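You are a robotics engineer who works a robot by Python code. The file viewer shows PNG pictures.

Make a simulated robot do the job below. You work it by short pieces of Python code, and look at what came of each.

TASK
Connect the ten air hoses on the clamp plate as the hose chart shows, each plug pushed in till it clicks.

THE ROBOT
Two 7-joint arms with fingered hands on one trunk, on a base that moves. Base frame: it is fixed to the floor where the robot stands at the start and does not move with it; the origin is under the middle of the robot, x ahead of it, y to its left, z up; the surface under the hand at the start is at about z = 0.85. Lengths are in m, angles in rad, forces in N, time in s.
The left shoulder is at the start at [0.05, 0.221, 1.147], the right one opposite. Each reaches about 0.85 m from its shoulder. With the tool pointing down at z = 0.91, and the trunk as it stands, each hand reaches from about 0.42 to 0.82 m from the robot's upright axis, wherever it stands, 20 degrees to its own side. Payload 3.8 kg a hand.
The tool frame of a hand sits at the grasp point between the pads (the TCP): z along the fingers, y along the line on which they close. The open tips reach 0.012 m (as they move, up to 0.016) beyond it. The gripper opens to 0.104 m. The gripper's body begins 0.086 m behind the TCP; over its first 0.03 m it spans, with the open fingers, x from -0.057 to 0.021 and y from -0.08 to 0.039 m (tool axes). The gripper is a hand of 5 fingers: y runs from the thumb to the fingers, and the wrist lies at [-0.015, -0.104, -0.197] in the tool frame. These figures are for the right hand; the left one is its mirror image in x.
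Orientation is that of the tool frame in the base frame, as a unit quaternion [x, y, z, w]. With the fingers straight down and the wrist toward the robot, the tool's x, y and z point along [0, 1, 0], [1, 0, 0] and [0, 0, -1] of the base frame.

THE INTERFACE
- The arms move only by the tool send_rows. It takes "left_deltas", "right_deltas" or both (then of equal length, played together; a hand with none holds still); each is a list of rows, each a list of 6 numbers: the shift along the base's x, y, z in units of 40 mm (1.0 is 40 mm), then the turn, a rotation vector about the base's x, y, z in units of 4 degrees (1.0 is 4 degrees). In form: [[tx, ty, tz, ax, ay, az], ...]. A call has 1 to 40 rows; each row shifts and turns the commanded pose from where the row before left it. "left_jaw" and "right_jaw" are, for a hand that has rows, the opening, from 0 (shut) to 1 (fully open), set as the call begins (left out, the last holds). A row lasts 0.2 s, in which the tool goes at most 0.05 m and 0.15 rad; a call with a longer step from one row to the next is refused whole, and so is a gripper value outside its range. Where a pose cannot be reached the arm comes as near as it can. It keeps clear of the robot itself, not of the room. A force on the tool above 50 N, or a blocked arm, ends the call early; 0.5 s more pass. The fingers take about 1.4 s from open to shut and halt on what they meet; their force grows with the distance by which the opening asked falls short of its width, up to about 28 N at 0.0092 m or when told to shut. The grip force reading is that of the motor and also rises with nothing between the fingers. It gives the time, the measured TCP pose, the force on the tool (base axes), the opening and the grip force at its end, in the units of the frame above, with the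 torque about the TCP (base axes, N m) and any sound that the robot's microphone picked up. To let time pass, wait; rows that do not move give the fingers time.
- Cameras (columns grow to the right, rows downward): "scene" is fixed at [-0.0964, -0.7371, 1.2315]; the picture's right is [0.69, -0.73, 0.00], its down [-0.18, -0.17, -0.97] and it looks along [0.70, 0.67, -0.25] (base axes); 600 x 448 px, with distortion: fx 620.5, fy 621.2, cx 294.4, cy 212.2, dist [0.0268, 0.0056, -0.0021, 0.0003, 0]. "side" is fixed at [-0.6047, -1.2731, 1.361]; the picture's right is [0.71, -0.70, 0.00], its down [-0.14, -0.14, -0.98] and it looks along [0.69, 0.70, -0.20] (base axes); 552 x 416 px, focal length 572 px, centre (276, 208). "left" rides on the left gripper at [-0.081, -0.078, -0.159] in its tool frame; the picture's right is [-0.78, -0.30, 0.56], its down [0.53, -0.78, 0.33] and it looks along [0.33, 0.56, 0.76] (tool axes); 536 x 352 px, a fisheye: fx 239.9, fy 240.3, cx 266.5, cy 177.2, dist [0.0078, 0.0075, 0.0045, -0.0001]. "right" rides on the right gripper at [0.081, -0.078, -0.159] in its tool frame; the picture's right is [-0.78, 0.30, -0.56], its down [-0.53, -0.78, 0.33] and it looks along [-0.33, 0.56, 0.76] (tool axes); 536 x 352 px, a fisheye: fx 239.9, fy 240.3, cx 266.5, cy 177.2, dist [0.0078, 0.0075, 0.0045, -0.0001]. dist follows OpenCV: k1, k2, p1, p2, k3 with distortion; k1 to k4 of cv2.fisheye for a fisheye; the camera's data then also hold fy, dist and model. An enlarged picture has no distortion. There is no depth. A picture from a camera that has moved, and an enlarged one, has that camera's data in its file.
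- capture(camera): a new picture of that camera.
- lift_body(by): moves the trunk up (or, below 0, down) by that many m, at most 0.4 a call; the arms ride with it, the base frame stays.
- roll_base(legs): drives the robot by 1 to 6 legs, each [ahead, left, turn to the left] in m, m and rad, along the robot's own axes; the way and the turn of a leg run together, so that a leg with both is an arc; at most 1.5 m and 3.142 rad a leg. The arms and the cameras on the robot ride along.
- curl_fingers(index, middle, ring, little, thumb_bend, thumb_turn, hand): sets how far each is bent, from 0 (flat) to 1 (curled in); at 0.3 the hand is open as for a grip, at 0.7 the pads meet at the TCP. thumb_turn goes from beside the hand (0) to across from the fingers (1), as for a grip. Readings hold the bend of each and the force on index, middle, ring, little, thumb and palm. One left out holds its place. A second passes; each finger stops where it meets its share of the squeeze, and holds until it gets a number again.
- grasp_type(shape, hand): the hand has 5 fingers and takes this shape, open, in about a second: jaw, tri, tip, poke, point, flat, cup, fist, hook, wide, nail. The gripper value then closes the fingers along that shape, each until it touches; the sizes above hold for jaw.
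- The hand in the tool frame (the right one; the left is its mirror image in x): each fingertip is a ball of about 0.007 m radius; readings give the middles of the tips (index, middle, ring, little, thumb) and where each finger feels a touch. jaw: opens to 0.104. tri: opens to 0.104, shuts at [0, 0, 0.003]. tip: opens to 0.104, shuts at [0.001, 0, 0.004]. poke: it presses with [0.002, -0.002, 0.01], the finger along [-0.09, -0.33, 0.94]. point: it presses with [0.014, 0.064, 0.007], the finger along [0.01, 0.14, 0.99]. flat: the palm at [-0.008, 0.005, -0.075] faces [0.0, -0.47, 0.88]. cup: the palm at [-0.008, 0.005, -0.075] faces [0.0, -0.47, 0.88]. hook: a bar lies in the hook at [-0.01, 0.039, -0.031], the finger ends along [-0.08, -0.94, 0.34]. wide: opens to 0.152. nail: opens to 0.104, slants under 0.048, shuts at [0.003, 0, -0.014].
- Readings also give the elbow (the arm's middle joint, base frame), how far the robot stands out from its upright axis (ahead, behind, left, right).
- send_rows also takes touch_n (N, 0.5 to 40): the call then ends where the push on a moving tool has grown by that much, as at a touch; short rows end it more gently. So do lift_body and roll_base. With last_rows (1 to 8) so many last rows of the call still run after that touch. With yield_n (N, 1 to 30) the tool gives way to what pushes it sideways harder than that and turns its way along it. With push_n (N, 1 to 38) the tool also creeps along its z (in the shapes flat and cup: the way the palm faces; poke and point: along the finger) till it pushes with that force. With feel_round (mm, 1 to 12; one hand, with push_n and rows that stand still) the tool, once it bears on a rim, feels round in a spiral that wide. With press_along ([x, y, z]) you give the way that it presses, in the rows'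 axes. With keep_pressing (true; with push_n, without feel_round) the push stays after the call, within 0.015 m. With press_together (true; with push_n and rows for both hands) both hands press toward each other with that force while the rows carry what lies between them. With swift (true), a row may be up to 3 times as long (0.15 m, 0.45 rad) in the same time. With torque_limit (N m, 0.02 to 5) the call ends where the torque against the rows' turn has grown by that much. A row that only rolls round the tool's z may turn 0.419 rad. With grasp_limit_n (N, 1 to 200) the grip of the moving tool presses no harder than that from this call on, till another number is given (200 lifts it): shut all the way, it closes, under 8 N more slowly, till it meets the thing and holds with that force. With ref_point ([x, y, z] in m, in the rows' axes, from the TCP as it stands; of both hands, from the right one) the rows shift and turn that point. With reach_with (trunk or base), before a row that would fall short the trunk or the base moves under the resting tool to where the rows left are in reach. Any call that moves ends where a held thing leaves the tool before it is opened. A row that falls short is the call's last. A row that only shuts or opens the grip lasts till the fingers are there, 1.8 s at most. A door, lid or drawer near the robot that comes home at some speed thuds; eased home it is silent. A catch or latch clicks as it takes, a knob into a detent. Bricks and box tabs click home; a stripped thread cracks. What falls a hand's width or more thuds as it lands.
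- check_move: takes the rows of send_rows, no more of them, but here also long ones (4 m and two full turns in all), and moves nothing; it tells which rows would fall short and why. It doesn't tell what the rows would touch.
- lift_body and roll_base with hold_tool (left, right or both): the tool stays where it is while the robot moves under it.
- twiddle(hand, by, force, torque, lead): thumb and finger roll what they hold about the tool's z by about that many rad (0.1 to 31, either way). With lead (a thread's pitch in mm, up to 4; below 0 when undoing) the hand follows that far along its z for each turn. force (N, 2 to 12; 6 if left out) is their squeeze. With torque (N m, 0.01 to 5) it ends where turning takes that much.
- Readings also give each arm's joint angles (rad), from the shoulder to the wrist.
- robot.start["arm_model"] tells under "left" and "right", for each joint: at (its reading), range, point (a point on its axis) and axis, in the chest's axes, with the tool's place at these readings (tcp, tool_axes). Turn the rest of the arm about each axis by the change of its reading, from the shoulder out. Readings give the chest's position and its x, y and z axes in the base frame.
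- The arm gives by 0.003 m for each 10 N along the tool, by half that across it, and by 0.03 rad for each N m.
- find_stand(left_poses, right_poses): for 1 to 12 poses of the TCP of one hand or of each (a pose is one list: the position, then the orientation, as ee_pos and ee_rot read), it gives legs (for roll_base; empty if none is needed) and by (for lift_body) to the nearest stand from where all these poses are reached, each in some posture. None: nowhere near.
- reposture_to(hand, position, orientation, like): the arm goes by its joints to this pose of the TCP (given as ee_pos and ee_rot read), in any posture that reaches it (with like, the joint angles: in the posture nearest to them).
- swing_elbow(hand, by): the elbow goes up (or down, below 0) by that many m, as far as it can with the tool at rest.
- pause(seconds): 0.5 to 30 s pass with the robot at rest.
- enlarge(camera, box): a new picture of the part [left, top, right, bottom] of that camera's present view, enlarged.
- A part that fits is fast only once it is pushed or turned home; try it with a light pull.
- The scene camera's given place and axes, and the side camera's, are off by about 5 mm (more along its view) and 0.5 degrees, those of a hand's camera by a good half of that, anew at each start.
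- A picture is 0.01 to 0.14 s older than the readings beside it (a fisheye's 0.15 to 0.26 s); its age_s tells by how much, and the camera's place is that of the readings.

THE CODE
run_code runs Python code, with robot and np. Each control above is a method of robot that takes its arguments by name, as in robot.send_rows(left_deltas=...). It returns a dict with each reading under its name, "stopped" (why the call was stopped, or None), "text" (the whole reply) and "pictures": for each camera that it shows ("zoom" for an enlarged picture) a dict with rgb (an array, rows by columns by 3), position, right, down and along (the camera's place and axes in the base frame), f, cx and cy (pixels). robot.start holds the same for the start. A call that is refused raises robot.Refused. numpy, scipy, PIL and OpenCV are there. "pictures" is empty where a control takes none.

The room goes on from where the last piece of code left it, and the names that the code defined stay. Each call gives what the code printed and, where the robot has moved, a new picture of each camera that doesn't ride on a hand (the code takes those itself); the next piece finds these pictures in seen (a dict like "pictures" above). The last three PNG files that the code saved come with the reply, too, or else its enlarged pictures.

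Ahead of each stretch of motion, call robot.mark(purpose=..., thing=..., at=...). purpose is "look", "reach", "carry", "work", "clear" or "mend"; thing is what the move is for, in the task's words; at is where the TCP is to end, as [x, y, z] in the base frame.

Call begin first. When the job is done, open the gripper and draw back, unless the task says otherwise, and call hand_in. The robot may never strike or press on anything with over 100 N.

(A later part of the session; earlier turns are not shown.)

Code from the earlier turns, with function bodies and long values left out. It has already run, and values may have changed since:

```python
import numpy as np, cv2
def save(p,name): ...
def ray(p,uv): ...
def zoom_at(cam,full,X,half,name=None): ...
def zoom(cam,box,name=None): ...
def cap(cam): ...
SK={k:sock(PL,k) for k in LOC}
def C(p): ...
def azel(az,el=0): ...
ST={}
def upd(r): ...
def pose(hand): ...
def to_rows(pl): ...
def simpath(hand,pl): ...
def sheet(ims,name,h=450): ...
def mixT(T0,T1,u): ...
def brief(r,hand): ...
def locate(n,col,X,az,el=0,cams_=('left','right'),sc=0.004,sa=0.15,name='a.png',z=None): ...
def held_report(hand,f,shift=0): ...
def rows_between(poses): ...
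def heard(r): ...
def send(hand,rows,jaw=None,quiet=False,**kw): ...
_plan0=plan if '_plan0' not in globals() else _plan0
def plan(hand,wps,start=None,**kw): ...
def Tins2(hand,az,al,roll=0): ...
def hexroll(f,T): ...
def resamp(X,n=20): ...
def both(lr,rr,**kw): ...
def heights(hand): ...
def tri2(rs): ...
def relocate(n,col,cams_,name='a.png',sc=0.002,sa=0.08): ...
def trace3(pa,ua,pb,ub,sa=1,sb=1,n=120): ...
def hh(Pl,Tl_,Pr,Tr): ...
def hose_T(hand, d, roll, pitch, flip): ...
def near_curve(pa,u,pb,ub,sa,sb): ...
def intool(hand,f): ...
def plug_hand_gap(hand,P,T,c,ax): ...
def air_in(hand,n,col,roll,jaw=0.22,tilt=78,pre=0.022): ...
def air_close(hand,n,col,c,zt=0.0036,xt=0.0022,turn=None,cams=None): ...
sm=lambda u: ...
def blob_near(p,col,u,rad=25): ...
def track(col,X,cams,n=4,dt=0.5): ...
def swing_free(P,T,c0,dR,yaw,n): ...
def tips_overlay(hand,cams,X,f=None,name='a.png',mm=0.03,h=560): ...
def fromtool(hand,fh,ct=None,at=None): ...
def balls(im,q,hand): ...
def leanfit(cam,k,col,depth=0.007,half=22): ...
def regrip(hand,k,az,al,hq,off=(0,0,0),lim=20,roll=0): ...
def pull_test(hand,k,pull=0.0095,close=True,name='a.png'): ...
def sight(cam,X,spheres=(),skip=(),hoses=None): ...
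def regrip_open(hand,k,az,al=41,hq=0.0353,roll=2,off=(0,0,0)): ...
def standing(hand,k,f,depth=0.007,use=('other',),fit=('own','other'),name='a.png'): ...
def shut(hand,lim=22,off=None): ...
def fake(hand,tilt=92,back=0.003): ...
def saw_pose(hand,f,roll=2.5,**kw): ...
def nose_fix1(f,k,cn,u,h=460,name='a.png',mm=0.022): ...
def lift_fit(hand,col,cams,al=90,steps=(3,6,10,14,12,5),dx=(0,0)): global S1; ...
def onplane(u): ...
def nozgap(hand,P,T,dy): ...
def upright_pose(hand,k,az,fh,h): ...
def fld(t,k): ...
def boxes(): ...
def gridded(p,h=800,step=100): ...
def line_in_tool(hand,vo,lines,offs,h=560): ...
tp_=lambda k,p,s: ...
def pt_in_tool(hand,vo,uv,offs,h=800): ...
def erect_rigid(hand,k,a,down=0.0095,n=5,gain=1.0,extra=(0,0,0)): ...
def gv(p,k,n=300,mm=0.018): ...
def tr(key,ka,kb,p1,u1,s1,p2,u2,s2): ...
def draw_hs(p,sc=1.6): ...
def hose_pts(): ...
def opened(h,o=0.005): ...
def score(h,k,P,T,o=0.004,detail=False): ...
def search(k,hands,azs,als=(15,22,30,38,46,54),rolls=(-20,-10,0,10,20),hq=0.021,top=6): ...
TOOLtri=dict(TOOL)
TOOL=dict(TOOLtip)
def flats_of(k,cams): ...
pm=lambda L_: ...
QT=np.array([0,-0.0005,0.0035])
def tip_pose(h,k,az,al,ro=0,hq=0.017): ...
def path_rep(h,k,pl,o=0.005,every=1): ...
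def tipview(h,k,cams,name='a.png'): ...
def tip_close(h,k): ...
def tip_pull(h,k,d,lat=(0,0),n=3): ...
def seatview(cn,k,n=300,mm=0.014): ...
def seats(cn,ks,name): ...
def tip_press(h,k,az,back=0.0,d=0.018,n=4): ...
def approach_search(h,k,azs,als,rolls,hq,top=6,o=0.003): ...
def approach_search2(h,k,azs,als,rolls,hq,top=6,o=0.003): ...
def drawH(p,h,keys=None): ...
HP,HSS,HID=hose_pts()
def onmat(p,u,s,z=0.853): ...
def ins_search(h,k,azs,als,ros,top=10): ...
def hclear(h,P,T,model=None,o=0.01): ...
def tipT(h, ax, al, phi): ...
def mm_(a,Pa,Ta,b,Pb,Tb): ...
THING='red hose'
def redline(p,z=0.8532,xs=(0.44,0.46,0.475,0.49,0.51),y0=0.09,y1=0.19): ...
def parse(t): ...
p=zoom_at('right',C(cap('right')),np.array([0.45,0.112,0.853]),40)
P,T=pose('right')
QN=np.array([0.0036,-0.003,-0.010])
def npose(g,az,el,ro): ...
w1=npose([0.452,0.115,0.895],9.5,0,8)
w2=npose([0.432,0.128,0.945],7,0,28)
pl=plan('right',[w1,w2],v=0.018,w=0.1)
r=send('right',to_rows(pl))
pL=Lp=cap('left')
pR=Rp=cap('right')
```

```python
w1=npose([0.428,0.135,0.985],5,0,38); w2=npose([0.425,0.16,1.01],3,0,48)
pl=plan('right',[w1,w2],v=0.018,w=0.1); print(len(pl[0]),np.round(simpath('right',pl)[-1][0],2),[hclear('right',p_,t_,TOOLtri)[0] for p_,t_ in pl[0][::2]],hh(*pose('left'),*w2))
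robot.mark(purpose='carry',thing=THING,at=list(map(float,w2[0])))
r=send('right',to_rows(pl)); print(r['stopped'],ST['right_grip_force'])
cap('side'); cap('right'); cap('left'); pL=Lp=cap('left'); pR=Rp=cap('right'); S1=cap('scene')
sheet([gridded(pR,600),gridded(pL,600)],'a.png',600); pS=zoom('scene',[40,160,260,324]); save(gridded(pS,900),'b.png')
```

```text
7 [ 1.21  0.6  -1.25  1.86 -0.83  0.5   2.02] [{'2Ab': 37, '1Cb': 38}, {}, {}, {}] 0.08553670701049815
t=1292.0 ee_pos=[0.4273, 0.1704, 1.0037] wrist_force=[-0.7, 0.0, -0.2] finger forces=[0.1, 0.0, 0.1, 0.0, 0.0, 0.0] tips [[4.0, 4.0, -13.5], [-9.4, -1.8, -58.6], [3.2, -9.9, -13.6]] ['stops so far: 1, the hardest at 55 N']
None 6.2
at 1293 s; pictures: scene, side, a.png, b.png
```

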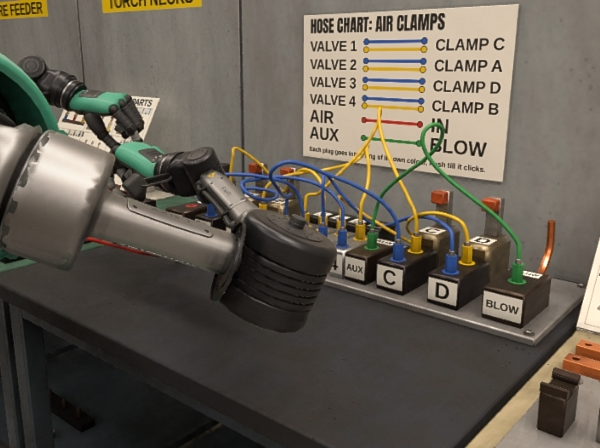

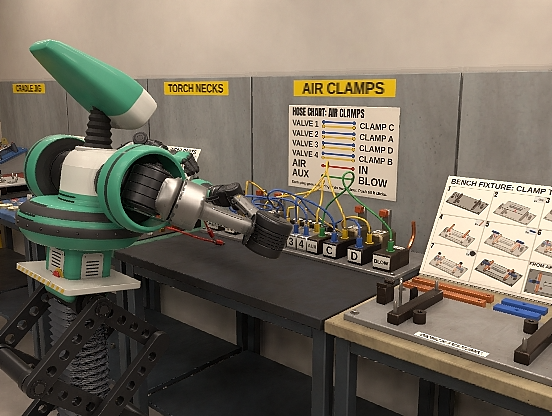

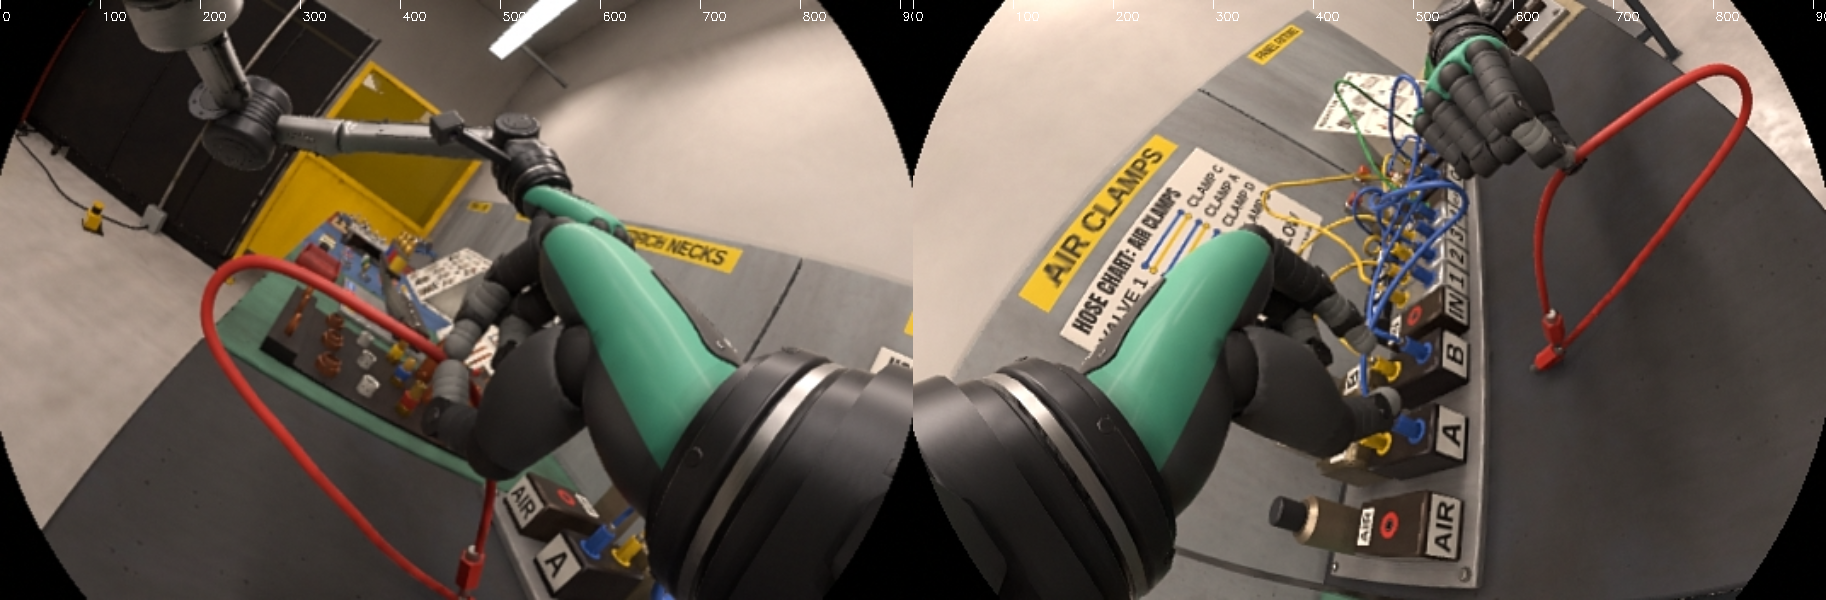

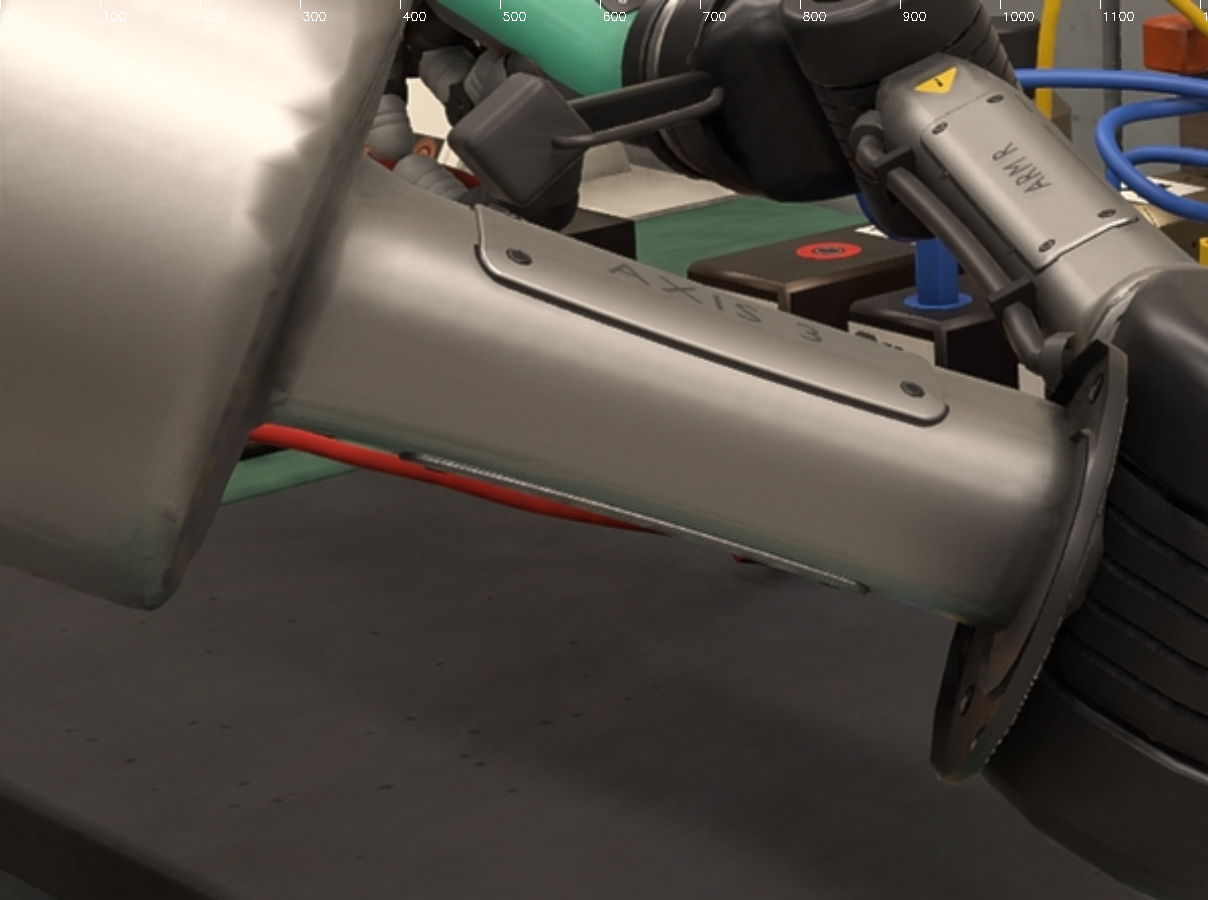

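```python
s6=352/600
def tri_px(ul,ur,s=s6): 
    X,e=tri2([ray(C(pL),np.array(ul,float)*s),ray(C(pR),np.array(ur,float)*s)]); return X,e
cB,e=tri_px((640,328),(468,572)); fB,e2=tri_px((636,300),(477,540)); print(np.round(cB,3),e,np.round(fB,3),e2)
a=cB-fB; a/=np.linalg.norm(a); print(np.round(a,2))
pa=zoom_at('left',C(pL),cB,30); pb=zoom_at('right',C(pR),cB,30); sheet([pa,pb],'a.png',600)
```

```text
[0.526 0.165 0.896] [2.1067179981938913e-06, 2.106717998377095e-06] [0.508 0.162 0.925] [0.0005898482866936493, 0.0005898482866935982]
[ 0.51  0.07 -0.86]
at 1293 s; pictures: a.png
```

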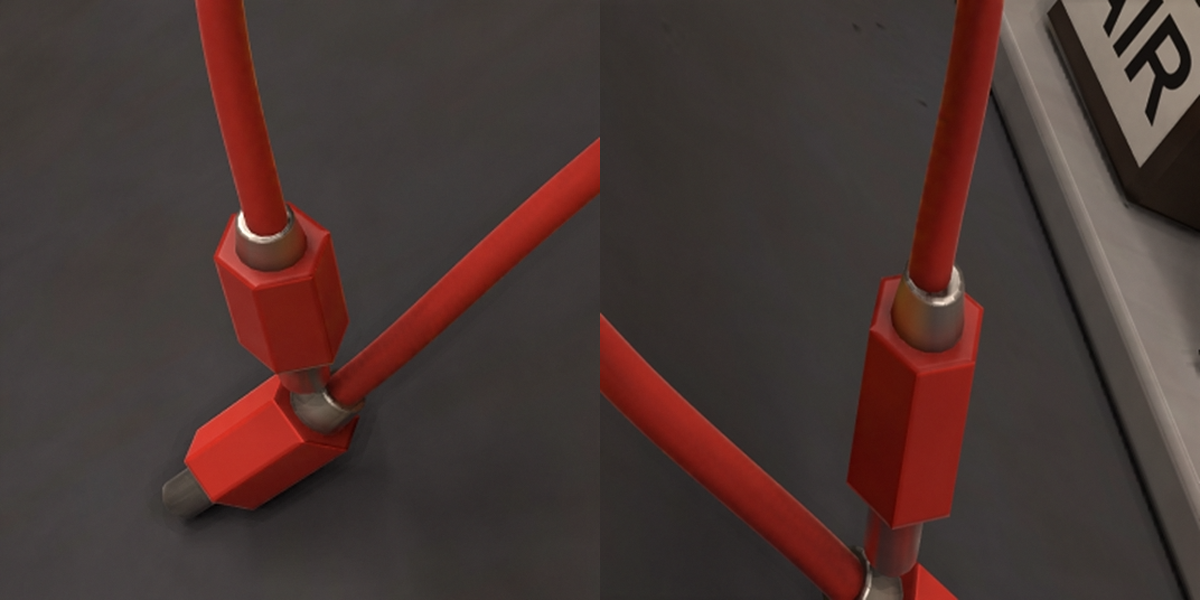

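```python
f=locate('rB','r',cB,8,el=-58,cams_=('left','right'),sc=0.002,sa=0.1)
print(f['c'],f['ax'],f['tip'])
def grips(f,al,show=True):
    out=[]
    for phi in range(-220,-39,2):
        T_=tipT('left',f['ax'],al,phi); out.append((phi,hexroll(f,T_)))
    return out
g=grips(f,30); print([(p,round(h_)) for p,h_ in g[::5]])
```

```text
rB [0.5251 0.1648 0.8984] az -1.0 el -60.5 roll 20 cost -43.8 
[(43.8, [0.0, 0.0, 0.0]), (43.8, [-0.0, -0.0, -0.0]), (43.1, [-0.0, -0.0, -0.0]), (40.7, [1.2, -1.5, -3.0])]
[0.52505586 0.16481361 0.89837487] [ 0.49299309 -0.00893673 -0.86998733] [0.53836667 0.16457231 0.87488521]
[(-220, -20), (-210, -10), (-200, 0), (-190, 10), (-180, 20), (-170, 30), (-160, -20), (-150, -10), (-140, 0), (-130, 10), (-120, 20), (-110, 30), (-100, -20), (-90, -10), (-80, 0), (-70, 10), (-60, 20), (-50, 30), (-40, -20)]
at 1293 s; pictures: a.png
```

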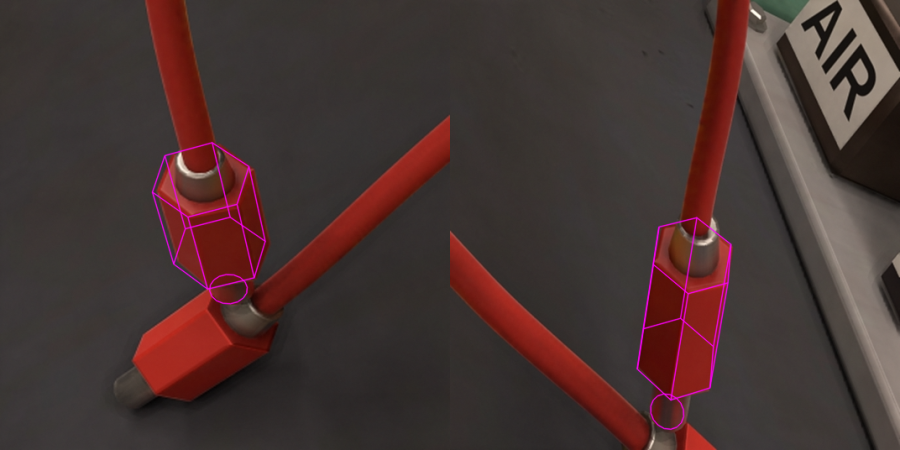

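```python
Xr=trace3(pL,[(638,312),(630,270),(628,225),(640,185),(665,155),(700,120),(745,90),(795,70),(825,78),(833,110),(808,165),(760,235),(700,300),(655,342)],
          pR,[(473,548),(487,510),(490,470),(482,420),(465,375),(430,348),(370,312),(300,278),(250,261),(218,272),(207,305),(225,360),(285,440),(360,520),(420,570),(455,597)],s6,s6)
RED=resamp(Xr,60); print(np.round(resamp(Xr,14),3).tolist())
def redclear(h,P,T,model=TOOL,skip=4):
    X,r_=model[h]; X=P+X@T.T; D=np.linalg.norm(RED[skip:,None]-X[None],axis=2)-r_[None]-0.003; i,j=np.unravel_index(D.argmin(),D.shape); return int(1000*D.min()),int(i+skip),int(j)
PR,TR=pose('right'); TOOLnail={'right':(TOOL['right'][0].copy(),TOOL['right'][1])}
for al in(28,32,36):
  for phi in(-50,-110,-170):
    T_=tipT('left',f['ax'],al,phi); P_=f['c']-0.003*f['ax']-T_@QT
    pl_=_plan0('left',[(P_-0.05*T_[:,2],T_),(P_,T_)],v=0.03,start=pose('left')); s_=simpath('left',pl_)
    print(al,phi,'R',mm_(TOOL['left'],P_,T_,TOOLnail['right'],PR,TR),'red',redclear('left',P_,T_),hclear('left',P_,T_,TOOL),np.round(s_[-1][0],2),'min|q6| %.2f'%min(abs(x[0][5]) for x in s_),'cam',np.round(P_+T_@[-0.087,-0.088,-0.173],3))
```

```text
len 0.491 mean miss 0.0009
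[[0.511, 0.163, 0.92], [0.492, 0.154, 0.951], [0.47, 0.156, 0.981], [0.442, 0.165, 1.005], [0.406, 0.16, 1.012], [0.369, 0.157, 1.01], [0.332, 0.16, 1.002], [0.324, 0.161, 0.97], [0.353, 0.163, 0.946], [0.387, 0.165, 0.93], [0.421, 0.166, 0.913], [0.456, 0.166, 0.899], [0.491, 0.166, 0.885], [0.526, 0.164, 0.871]]
28 -50 R (9, 75, 52) red (-22, 31, 106) ({}, 39) [-0.21 -0.23 -0.17  2.33 -0.38 -0.69  0.88] min|q6| 0.48 cam [0.365 0.115 1.038]
28 -110 R (34, 75, 0) red (7, 56, 52) ({}, 38) [ 0.25  0.98 -0.32  2.16  0.97 -0.58  0.3 ] min|q6| 0.56 cam [0.357 0.202 1.032]
28 -170 R (34, 72, 45) red (16, 4, 9) ({}, 43) [ 0.92  0.79 -0.67  1.72  1.59 -1.35 -0.81] min|q6| 1.14 cam [0.419 0.254 1.067]
32 -50 R (18, 75, 52) red (-13, 33, 105) ({}, 38) [-0.24 -0.28 -0.12  2.32 -0.23 -0.6   0.76] min|q6| 0.45 cam [0.358 0.125 1.032]
32 -110 R (39, 108, 4) red (7, 56, 52) ({}, 38) [ 0.26  1.   -0.33  2.12  1.14 -0.53  0.2 ] min|q6| 0.53 cam [0.362 0.215 1.034]
32 -170 R (40, 71, 45) red (18, 57, 52) ({}, 43) [ 0.95  0.77 -0.68  1.65  1.63 -1.4  -0.81] min|q6| 1.15 cam [0.431 0.256 1.073]
36 -50 R (26, 75, 52) red (-8, 28, 114) ({}, 34) [-0.26 -0.3  -0.08  2.31 -0.06 -0.53  0.65] min|q6| 0.41 cam [0.351 0.136 1.026]
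36 -110 R (42, 108, 3) red (7, 56, 52) ({}, 38) [ 0.27  1.01 -0.34  2.08  1.33 -0.51  0.07] min|q6| 0.51 cam [0.367 0.228 1.034]
36 -170 R (46, 71, 45) red (18, 57, 52) ({}, 43) [ 0.98  0.74 -0.69  1.58  1.66 -1.45 -0.8 ] min|q6| 1.15 cam [0.444 0.259 1.078]
at 1293 s; pictures: none, as the robot has not moved
```

```python
Tg=tipT('left',f['ax'],30,-111); Pg=f['c']-0.006*f['ax']-Tg@QT; print(hexroll(f,Tg),np.round(Tg,2))
OP={'left':opened('left',0.006)}
xl=Tg[:,0]  # little-finger side
side=-(Tg[:,2]-(Tg[:,2]@f['ax'])*f['ax']); side/=np.linalg.norm(side)
pre=Pg+0.03*side-0.012*f['ax']
pl=plan('left',[(pre+0.03*side+[0,0,0.04],Tg),(pre,Tg),(Pg+0.016*side,Tg,0.012)],v=0.028)
s_=simpath('left',pl); print(len(pl[0]),np.round(s_[-1][0],2),min(abs(x[0][5]) for x in s_))
for p_,t_ in pl[0]+[(Pg,Tg)]: print(np.round(p_,3),'R',mm_(OP['left'],p_,t_,TOOLnail['right'],PR,TR)[0],'red',redclear('left',p_,t_,OP,skip=0),hclear('left',p_,t_,OP))
```

```text
28.598986678638155 [[ 0.52  0.81  0.27]
 [ 0.8  -0.36 -0.47]
 [-0.29  0.46 -0.84]]
13 [ 0.27  1.05 -0.32  2.12  1.18 -0.53  0.17] 0.5275648194147122
[0.53  0.264 1.049] R 90 red (116, 12, 3) ({}, 171)
[0.53 0.26 1.04] R 87 red (112, 12, 3) ({}, 166)
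[0.531 0.254 1.029] R 83 red (107, 11, 3) ({}, 159)
[0.532 0.248 1.017] R 81 red (102, 11, 3) ({}, 147)
[0.532 0.242 1.005] R 81 red (98, 9, 1) ({}, 135)
[0.533 0.236 0.994] R 81 red (90, 3, 52) ({}, 124)
[0.534 0.23  0.982] R 81 red (78, 2, 52) ({}, 112)
[0.533 0.223 0.969] R 79 red (65, 1, 52) ({}, 99)
[0.531 0.212 0.951] R 71 red (47, 0, 52) ({}, 82)
[0.527 0.2   0.931] R 58 red (32, 0, 52) ({}, 62)
[0.526 0.189 0.918] R 50 red (24, 0, 52) ({}, 49)
[0.526 0.184 0.912] R 45 red (21, 56, 52) ({}, 42)
[0.527 0.181 0.909] R 43 red (18, 56, 52) ({}, 40)
[0.522 0.166 0.907] R 37 red (5, 56, 52) ({}, 37)
at 1293 s; pictures: none, as the robot has not moved
```

```python
THING='red hose plug for IN'; K='IN_r'
robot.mark(purpose='reach',thing=THING,at=list(map(float,Pg)))
pl=plan('left',[(pre+0.03*side+[0,0,0.04],Tg),(pre,Tg),(Pg+0.012*side,Tg,0.012)],v=0.028)
r=send('left',to_rows(pl),jaw=0.22); print(r['stopped'])
cap('side'); cap('left'); cap('right')
f=relocate('rB','r',('left','right'),sc=0.002,sa=0.06); c=intool('left',f)
```

```text
t=1296.1 ee_pos=[0.5267, 0.1767, 0.9079] wrist_force=[0.4, -0.3, -0.6] finger forces=[0.0, 0.1, 0.0, 0.0, 0.1, 0.0] tips [[-0.9, 18.1, 3.7], [9.1, -3.4, -47.8], [-0.6, -20.0, 3.1]] ['stops so far: 1, the hardest at 55 N']
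None
rB [0.5233 0.1627 0.9   ] az -1.3 el -61.1 roll 20 cost -64.9 
[(64.9, [0.0, 0.0, 0.0]), (64.5, [0.0, 0.0, -0.0]), (64.4, [-0.0, -0.0, -0.0]), (63.7, [0.0, 0.1, -0.0])]
in tool [-10.8  -1.3  12.3] tilt 29.7 side -0.4 hexroll 28.8
at 1296 s; pictures: scene, side, a.png
```

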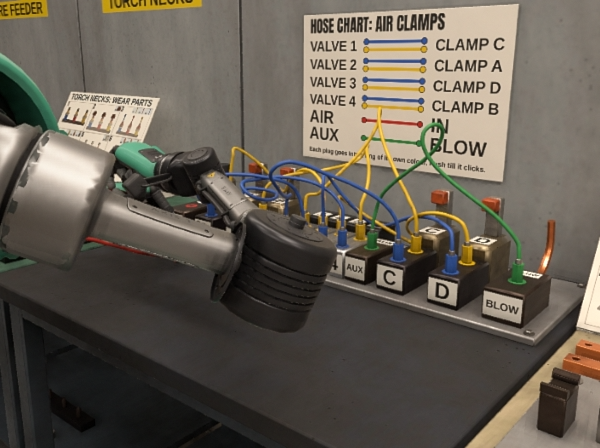

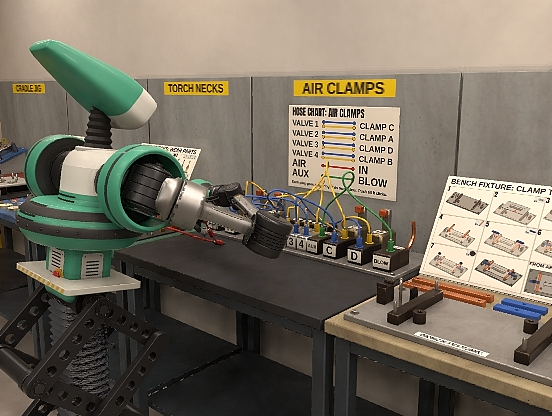

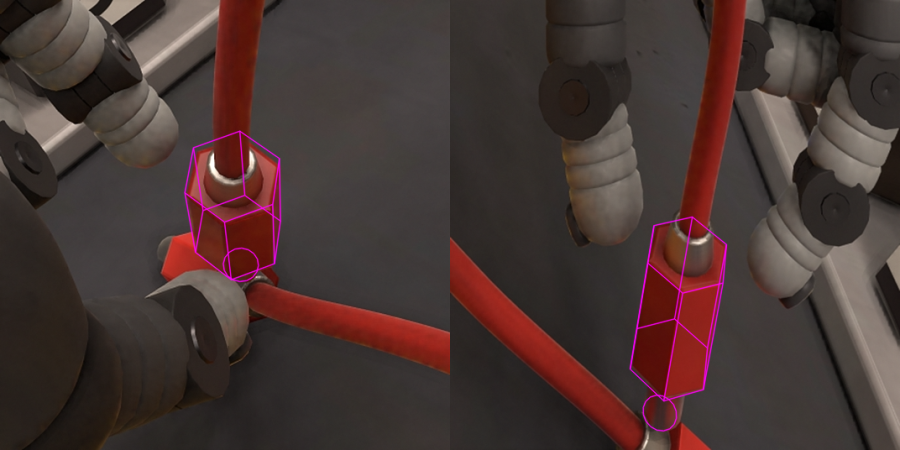

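```python
P,T=pose('left'); tgt=np.array([0.003,-0.0005,0.0079]); d=T@(c-tgt)
r=send('left',to_rows(plan('left',[(P+d,T)],v=0.007)))
cap('side'); cap('left'); cap('right')
f=relocate('rB','r',('left','right'),sc=0.0015,sa=0.04); c=intool('left',f)
vo=tips_overlay('left',('left','right'),f['c'],name='b.png',mm=0.028)
```

```text
t=1297.6 ee_pos=[0.519, 0.1645, 0.9095] wrist_force=[-0.4, -0.8, -0.4] finger forces=[0.0, 0.0, 0.0, 0.1, 0.0, 0.0] tips [[-0.9, 18.1, 3.7], [9.1, -3.4, -47.8], [-0.6, -20.0, 3.1]] ['stops so far: 1, the hardest at 55 N']
rB [0.526  0.1653 0.8982] az -1.0 el -60.5 roll 25 cost -80.4 
[(80.4, [0.0, 0.0, 0.0]), (80.0, [-0.0, -0.0, 0.0]), (79.7, [-0.0, -0.0, 0.0]), (79.4, [-0.0, -0.0, 0.0])]
in tool [ 7.6  0.1 11. ] tilt 30.1 side 0.0 hexroll -26.9
at 1298 s; pictures: scene, side, a.png, b.png
```

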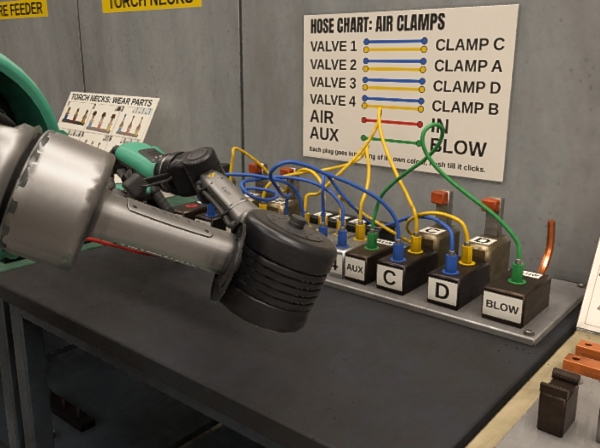

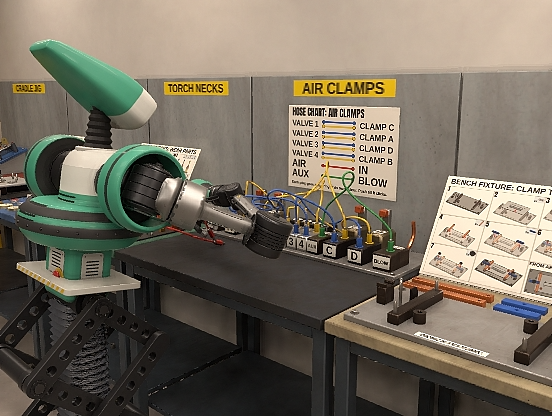

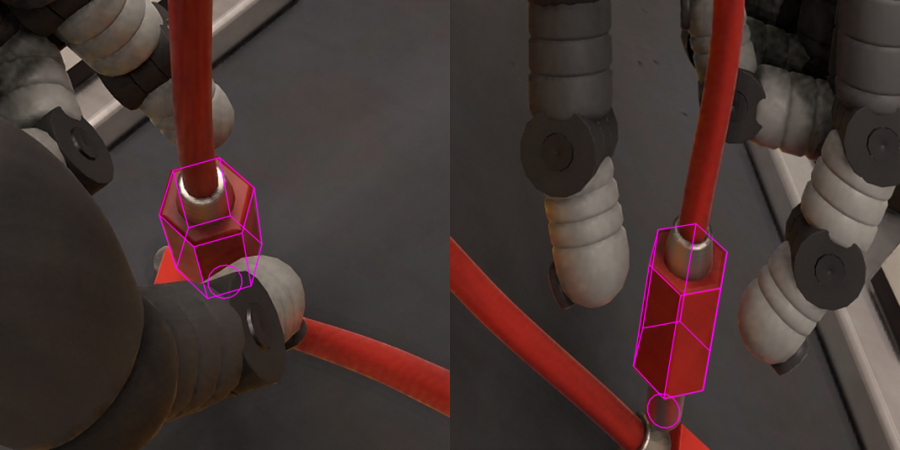

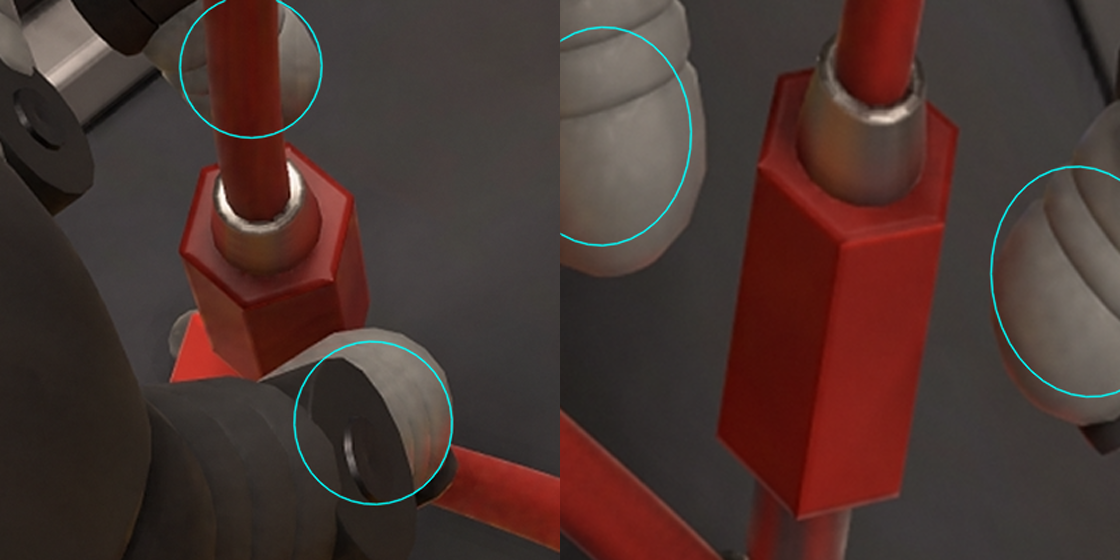

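```python
P,T=pose('left'); d=T@np.array([0.0052,0.0005,0.003])
r=send('left',rows_between([(P,T),(P+0.6*d,T),(P+d,T)]))
cap('side'); cap('left'); cap('right')
f=relocate('rB','r',('left','right'),sc=0.0015,sa=0.04); c=intool('left',f)
e=c-np.array([0.00005,-0.0005,0.003]); print('perp %.1f along %.1f'%(1000*(e[0]*0.866-e[2]*0.5),1000*(e[0]*0.5+e[2]*0.866)))
vo=tips_overlay('left',('left','right'),f['c'],name='b.png',mm=0.028)
```

```text
t=1298.3 ee_pos=[0.523, 0.1664, 0.9042] wrist_force=[-0.1, -0.1, 0.1] finger forces=[0.0, 0.0, 0.0, 0.0, 0.0, 0.0] tips [[-0.9, 18.1, 3.7], [9.1, -3.4, -47.8], [-0.6, -20.0, 3.1]] ['stops so far: 1, the hardest at 55 N']
rB [0.5259 0.1654 0.8979] az -2.2 el -60.4 roll 25 cost -92.4 
[(92.4, [0.0, 0.0, 0.0]), (91.8, [0.0, 0.0, 0.0]), (91.7, [-0.0, 0.1, 0.0]), (91.4, [-0.0, 0.0, 0.0])]
in tool [ 2.5 -0.2  6.5] tilt 29.5 side 0.5 hexroll -27.5
perp 0.4 along 4.3
at 1298 s; pictures: scene, side, a.png, b.png
```

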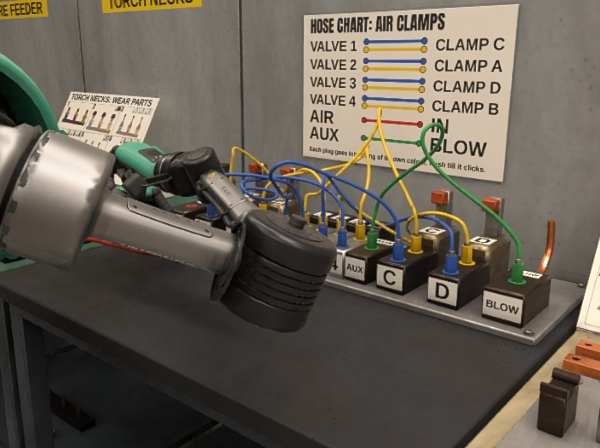

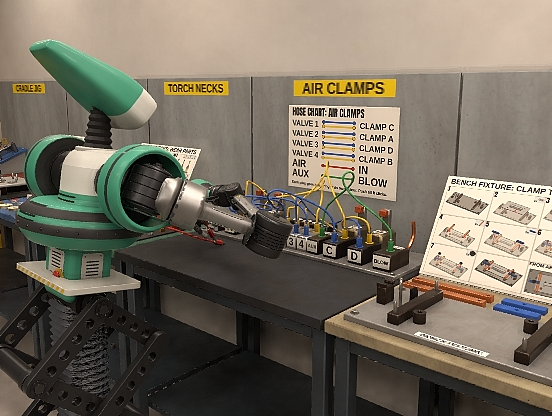

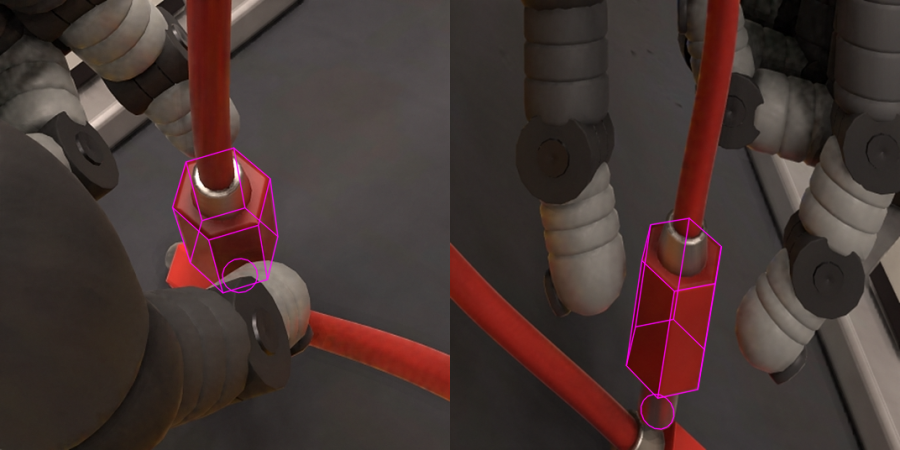

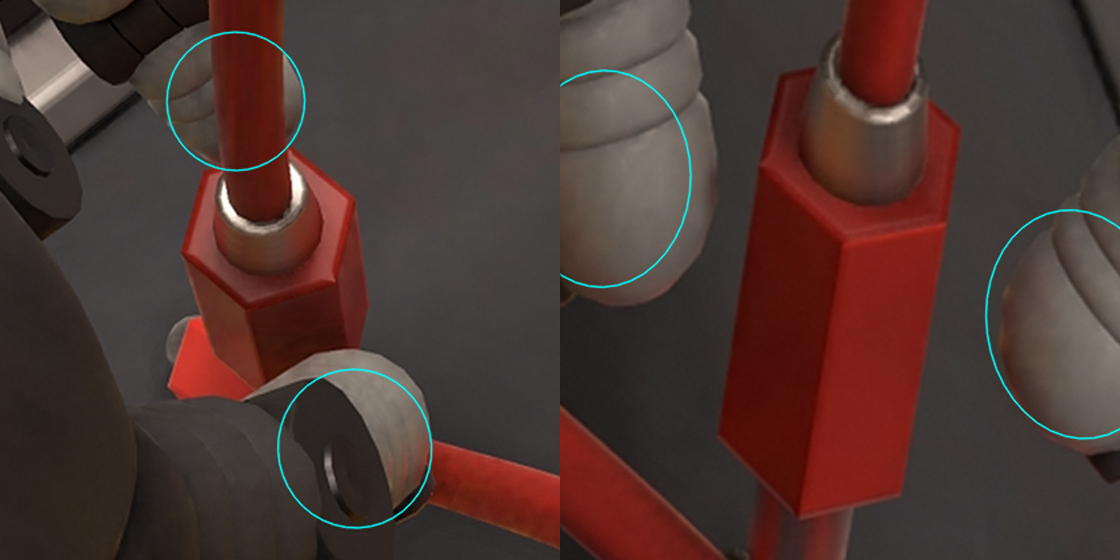

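```python
robot.mark(purpose='reach',thing=THING,at=list(map(float,pose('left')[0])))
r=send('left',[[0]*6]*2,jaw=0.0,grasp_limit_n=200)
if ST['left_finger forces'][4]<15: r=upd(robot.pause(seconds=0.5)); brief(r,'left')
print(r.get('left_touch'),ST['left_finger_gap'],ST['right_grip_force'],ST['right_finger forces'])
cap('side'); cap('left'); cap('right')
f=relocate('rB','r',('left','right'),sc=0.002,sa=0.08); c=intool('left',f); held_report('left',f)
```

```text
t=1299.9 ee_pos=[0.5229, 0.1659, 0.9064] wrist_force=[-0.8, 0.2, -0.1] finger forces=[27.4, 0.1, 0.0, 0.0, 27.5, 0.1] tips [[-1.3, 10.3, 3.9], [8.9, -2.8, -54.1], [0.5, -12.7, 1.6]] ['stops so far: 1, the hardest at 55 N']
[[-0.0007, 0.0064, 0.0033], None, None, None, [0.0001, -0.0081, 0.0034]] 0.0071 6.1 [0.0, 0.1, 0.0, 0.0, 0.1, 0.1]
rB [0.5256 0.1653 0.8985] az -0.8 el -61.8 roll 27 cost -59.7 
[(59.7, [0.0, 0.0, 0.0]), (59.2, [-0.0, -0.0, 0.0]), (59.2, [-0.0, 0.0, 0.0]), (55.3, [-0.0, -0.2, 0.1])]
in tool [ 3.2 -1.2  7.6] tilt 29.7 side -1.2 hexroll -24.9
held: centre [ 3.2 -1.2  7.6] tilt 29.7 side -1.2 alts [(59.7, [0.0, 0.0, 0.0]), (59.2, [-0.0, -0.0, 0.0]), (59.2, [-0.0, 0.0, 0.0]), (55.3, [-0.0, -0.2, 0.1])]
at 1300 s; pictures: scene, side, a.png
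```

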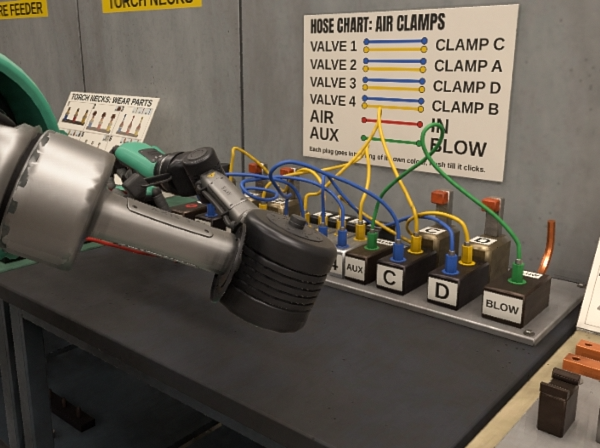

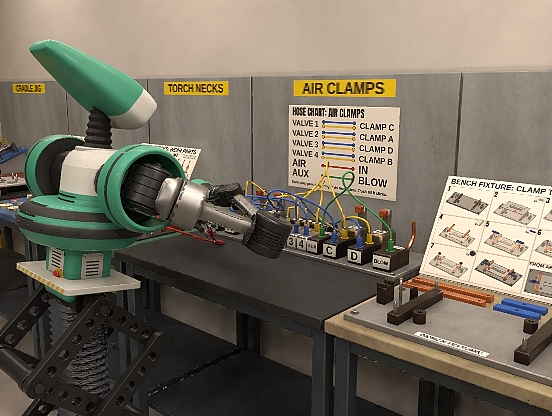

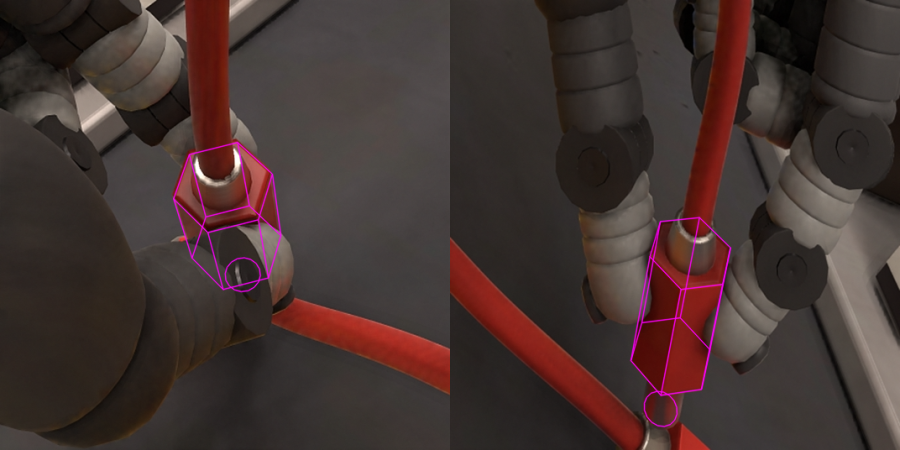

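```python
fh=f
PR,TR=pose('right'); TRw=Tins2('right',100,62)
plR=plan('right',[(PR-0.03*TR[:,2]+[0,0,-0.012],TR),(np.array([0.43,0.06,0.99]),mixT(TR,TRw,0.5)),(np.array([0.44,0.0,0.97]),TRw)],v=0.028)
sr=simpath('right',plR); print(len(plR[0]),np.round(sr[-1][0],2),min(abs(x[0][5]) for x in sr),np.round(sr[-1][-1][3],2))
for p_,t_ in plR[0]: print(np.round(p_,3),hclear('right',p_,t_,TOOL),redclear('right',p_,t_,skip=0)[0])
Tt=Tins2('left',-80,28,0); tipt=fh['ct']+0.028*fh['at']; Pt=SK[K]+[0,0,0.008]-Tt@tipt; print(np.round(Pt,3),np.round(np.degrees((Tt@fh['at'])[:2]),1))
Pl,Tl_=pose('left')
wps=[(np.array([0.525,0.185,0.98]),mixT(Tl_,Tt,0.15)),(np.array([0.555,0.185,1.06]),mixT(Tl_,Tt,0.45)),(np.array([0.64,0.14,1.075]),mixT(Tl_,Tt,0.85)),(np.array([0.712,0.08,1.055]),Tt),(Pt+[0.003,0,0.03],Tt)]
plL=plan('left',wps,v=0.026); sl=simpath('left',plL); print(len(plL[0]),np.round(sl[-1][0],2),min(abs(x[0][5]) for x in sl))
for p_,t_ in plL[0]:
    pts=np.array([p_+t_@(fh['ct']+u*fh['at']) for u in(-0.02,0,0.013,0.028)]); print(np.round(p_,3),hclear('left',p_,t_,TOOL),'plug',int(1000*(np.linalg.norm(HP[:,None]-pts[None],axis=2).min()-0.011)))
```

```text
15 [ 2.11  1.15 -2.32  2.29 -0.28 -0.07  3.  ] 0.011205698769394923 [ 0.21 -0.45  1.18]
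[0.428 0.163 1.006] ({}, 136) 1
[0.428 0.148 1.009] ({}, 139) -2
[0.429 0.131 1.008] ({}, 138) 12
[0.429 0.117 1.004] ({}, 135) 26
[0.429 0.102 1.001] ({}, 131) 41
[0.43  0.088 0.997] ({}, 128) 56
[0.43  0.073 0.993] ({}, 126) 70
[0.43 0.06 0.99] ({}, 123) 82
[0.432 0.049 0.986] ({}, 121) 92
[0.433 0.04  0.983] ({}, 117) 100
[0.435 0.03  0.98 ] ({}, 110) 109
[0.437 0.02  0.977] ({}, 103) 119
[0.438 0.01  0.973] ({}, 97) 129
[0.44  0.003 0.971] ({}, 92) 136
[0.44 0.   0.97] ({}, 91) 139
[0.711 0.069 0.956] [-1.5  1.5]
19 [ 1.24  0.32 -0.76  1.3   0.71 -1.23  0.97] 0.5924971445481526
[0.523 0.168 0.913] ({}, 47) plug 102
[0.524 0.172 0.931] ({}, 64) plug 97
[0.524 0.178 0.955] ({}, 89) plug 95
[0.527 0.183 0.979] ({}, 113) plug 95
[0.533 0.185 1.002] ({}, 136) plug 87
[0.542 0.185 1.026] ({}, 146) plug 77
[0.552 0.184 1.047] ({}, 156) plug 70
[0.568 0.178 1.061] ({}, 160) plug 59
[0.588 0.167 1.066] ({}, 156) plug 42
[0.61  0.156 1.07 ] ({}, 153) plug 29
[0.632 0.144 1.072] ({}, 149) plug 26
[0.652 0.13  1.071] ({}, 131) plug 33
[0.671 0.114 1.066] ({}, 113) plug 40
[0.69  0.099 1.061] ({}, 97) plug 32
[0.705 0.085 1.052] ({}, 84) plug 25
[0.712 0.077 1.035] ({}, 73) plug 14
[0.713 0.073 1.011] ({'4Bb': 17, '4By': 27}, 62) plug 10
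[0.713 0.07  0.993] ({'4Bb': 2, '4By': 19, '2Ay': 33}, 59) plug 10
[0.714 0.069 0.986] ({'4Bb': -1, '4By': 15, '2Ay': 32}, 58) plug 11
at 1300 s; pictures: none, as the robot has not moved
```

```python
def los(h,P,T,elbow,X,cam=np.array([-0.0964,-0.7371,1.2315])):
    L_=cam+np.linspace(0,1,200)[:,None]*(X-cam); W=P+TOOL[h][0]@T.T; g=(np.linalg.norm(L_[:,None]-W[None],axis=2)-TOOL[h][1]).min()
    wr=P+T@[-0.015 if h=='right' else 0.015,-0.104,-0.197]; F=elbow+np.linspace(0,1,20)[:,None]*(wr-elbow); rr=np.linspace(0.07,0.04,20)
    return int(1000*g),int(1000*(np.linalg.norm(L_[:,None]-F[None],axis=2)-rr).min())
print('now',los('right',PR,TR,np.array(ST['right_elbow']),SK[K]+[0,0,0.01]),ST['right_elbow'])
for p_,ro,az in(([0.43,0.07,0.99],48,3),([0.42,0.07,0.94],55,3),([0.43,0.05,0.93],62,-10),([0.44,0.05,0.93],65,-25),([0.42,0.08,0.93],60,-15)):
    T_=hose_T('right',azel(az),ro,0,1); pl_=plan('right',[(PR-0.03*TR[:,2]+[0,0,-0.012],TR),(np.array(p_),T_)],v=0.028); s_=simpath('right',pl_)
    print(p_,ro,az,np.round(s_[-1][0],2),np.round(s_[-1][-1][3],2),los('right',np.array(p_),T_,s_[-1][-1][3],SK[K]+[0,0,0.01]),hclear('right',np.array(p_),T_,TOOL))
```

```text
now (76, -28) [0.3018, -0.3339, 1.0265]
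[0.43, 0.07, 0.99] 48 3 [ 1.04  0.85 -1.08  1.94 -0.68  0.69  1.84] [ 0.25 -0.4   1.02] (0, -32) ({}, 120)
[0.42, 0.07, 0.94] 55 3 [ 0.79  0.8  -0.99  1.87 -0.59  0.75  1.57] [ 0.22 -0.39  0.98] (12, 14) ({}, 69)
[0.43, 0.05, 0.93] 62 -10 [ 0.48  0.81 -0.78  1.95 -0.51  0.61  1.36] [ 0.16 -0.39  0.95] (60, 62) ({}, 38)
[0.44, 0.05, 0.93] 65 -25 [ 0.21  0.72 -0.6   2.08 -0.59  0.38  1.27] [ 0.11 -0.38  0.92] (94, 99) ({}, 26)
[0.42, 0.08, 0.93] 60 -15 [ 0.46  0.79 -0.83  2.06 -0.64  0.4   1.43] [ 0.16 -0.39  0.94] (79, 81) ({}, 46)
at 1300 s; pictures: none, as the robot has not moved
```

```python
TRw=hose_T('right',azel(-12),60,0,1)
plR=plan('right',[(PR-0.028*TR[:,2]+[0,0,-0.016],TR),(np.array([0.43,0.06,0.937]),TRw)],v=0.026)
plL=plan('left',wps[:4],v=0.026)
rr=[[0]*6]*2+to_rows(plR); lr=[[0]*6]*5+to_rows(plL)
robot.mark(purpose='carry',thing=THING,at=list(map(float,wps[3][0])))
r=both(lr,rr,right_jaw=0.28,grasp_limit_n=200); print(r['stopped'],r.get('left_touch'),ST['left_ft_torque'],heard(r))
cap('side'); cap('right'); cap('left'); pL=Lp=cap('left'); pR=Rp=cap('right'); S1=cap('scene')
sheet([gridded(pR,600),gridded(pL,600)],'a.png',600); pS=zoom('scene',[110,90,370,284]); save(gridded(pS,900),'b.png')
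```

```text
t=1305.2 ee_pos=[0.7118, 0.0796, 1.0532] wrist_force=[-0.3, 0.7, 0.2] finger forces=[26.7, 0.1, 0.1, 0.0, 26.7, 0.0] tips [[-1.3, 10.3, 3.9], [7.7, -1.7, -58.7], [2.8, -12.3, 1.9]] ['stops so far: 1, the hardest at 55 N']
t=1305.2 ee_pos=[0.4297, 0.0578, 0.939] wrist_force=[-0.1, 0.4, -0.5] finger forces=[0.1, 0.0, 0.0, 0.1, 0.0, 0.1] tips [[2.1, 21.5, -12.8], [-9.0, -4.0, -46.8], [2.7, -23.1, -14.2]] ['stops so far: 1, the hardest at 55 N']
None [[0.0004, 0.0068, 0.0042], None, None, None, [0.0023, -0.0082, 0.0037]] [0.04, -0.03, 0.04] []
at 1306 s; pictures: scene, side, a.png, b.png
```

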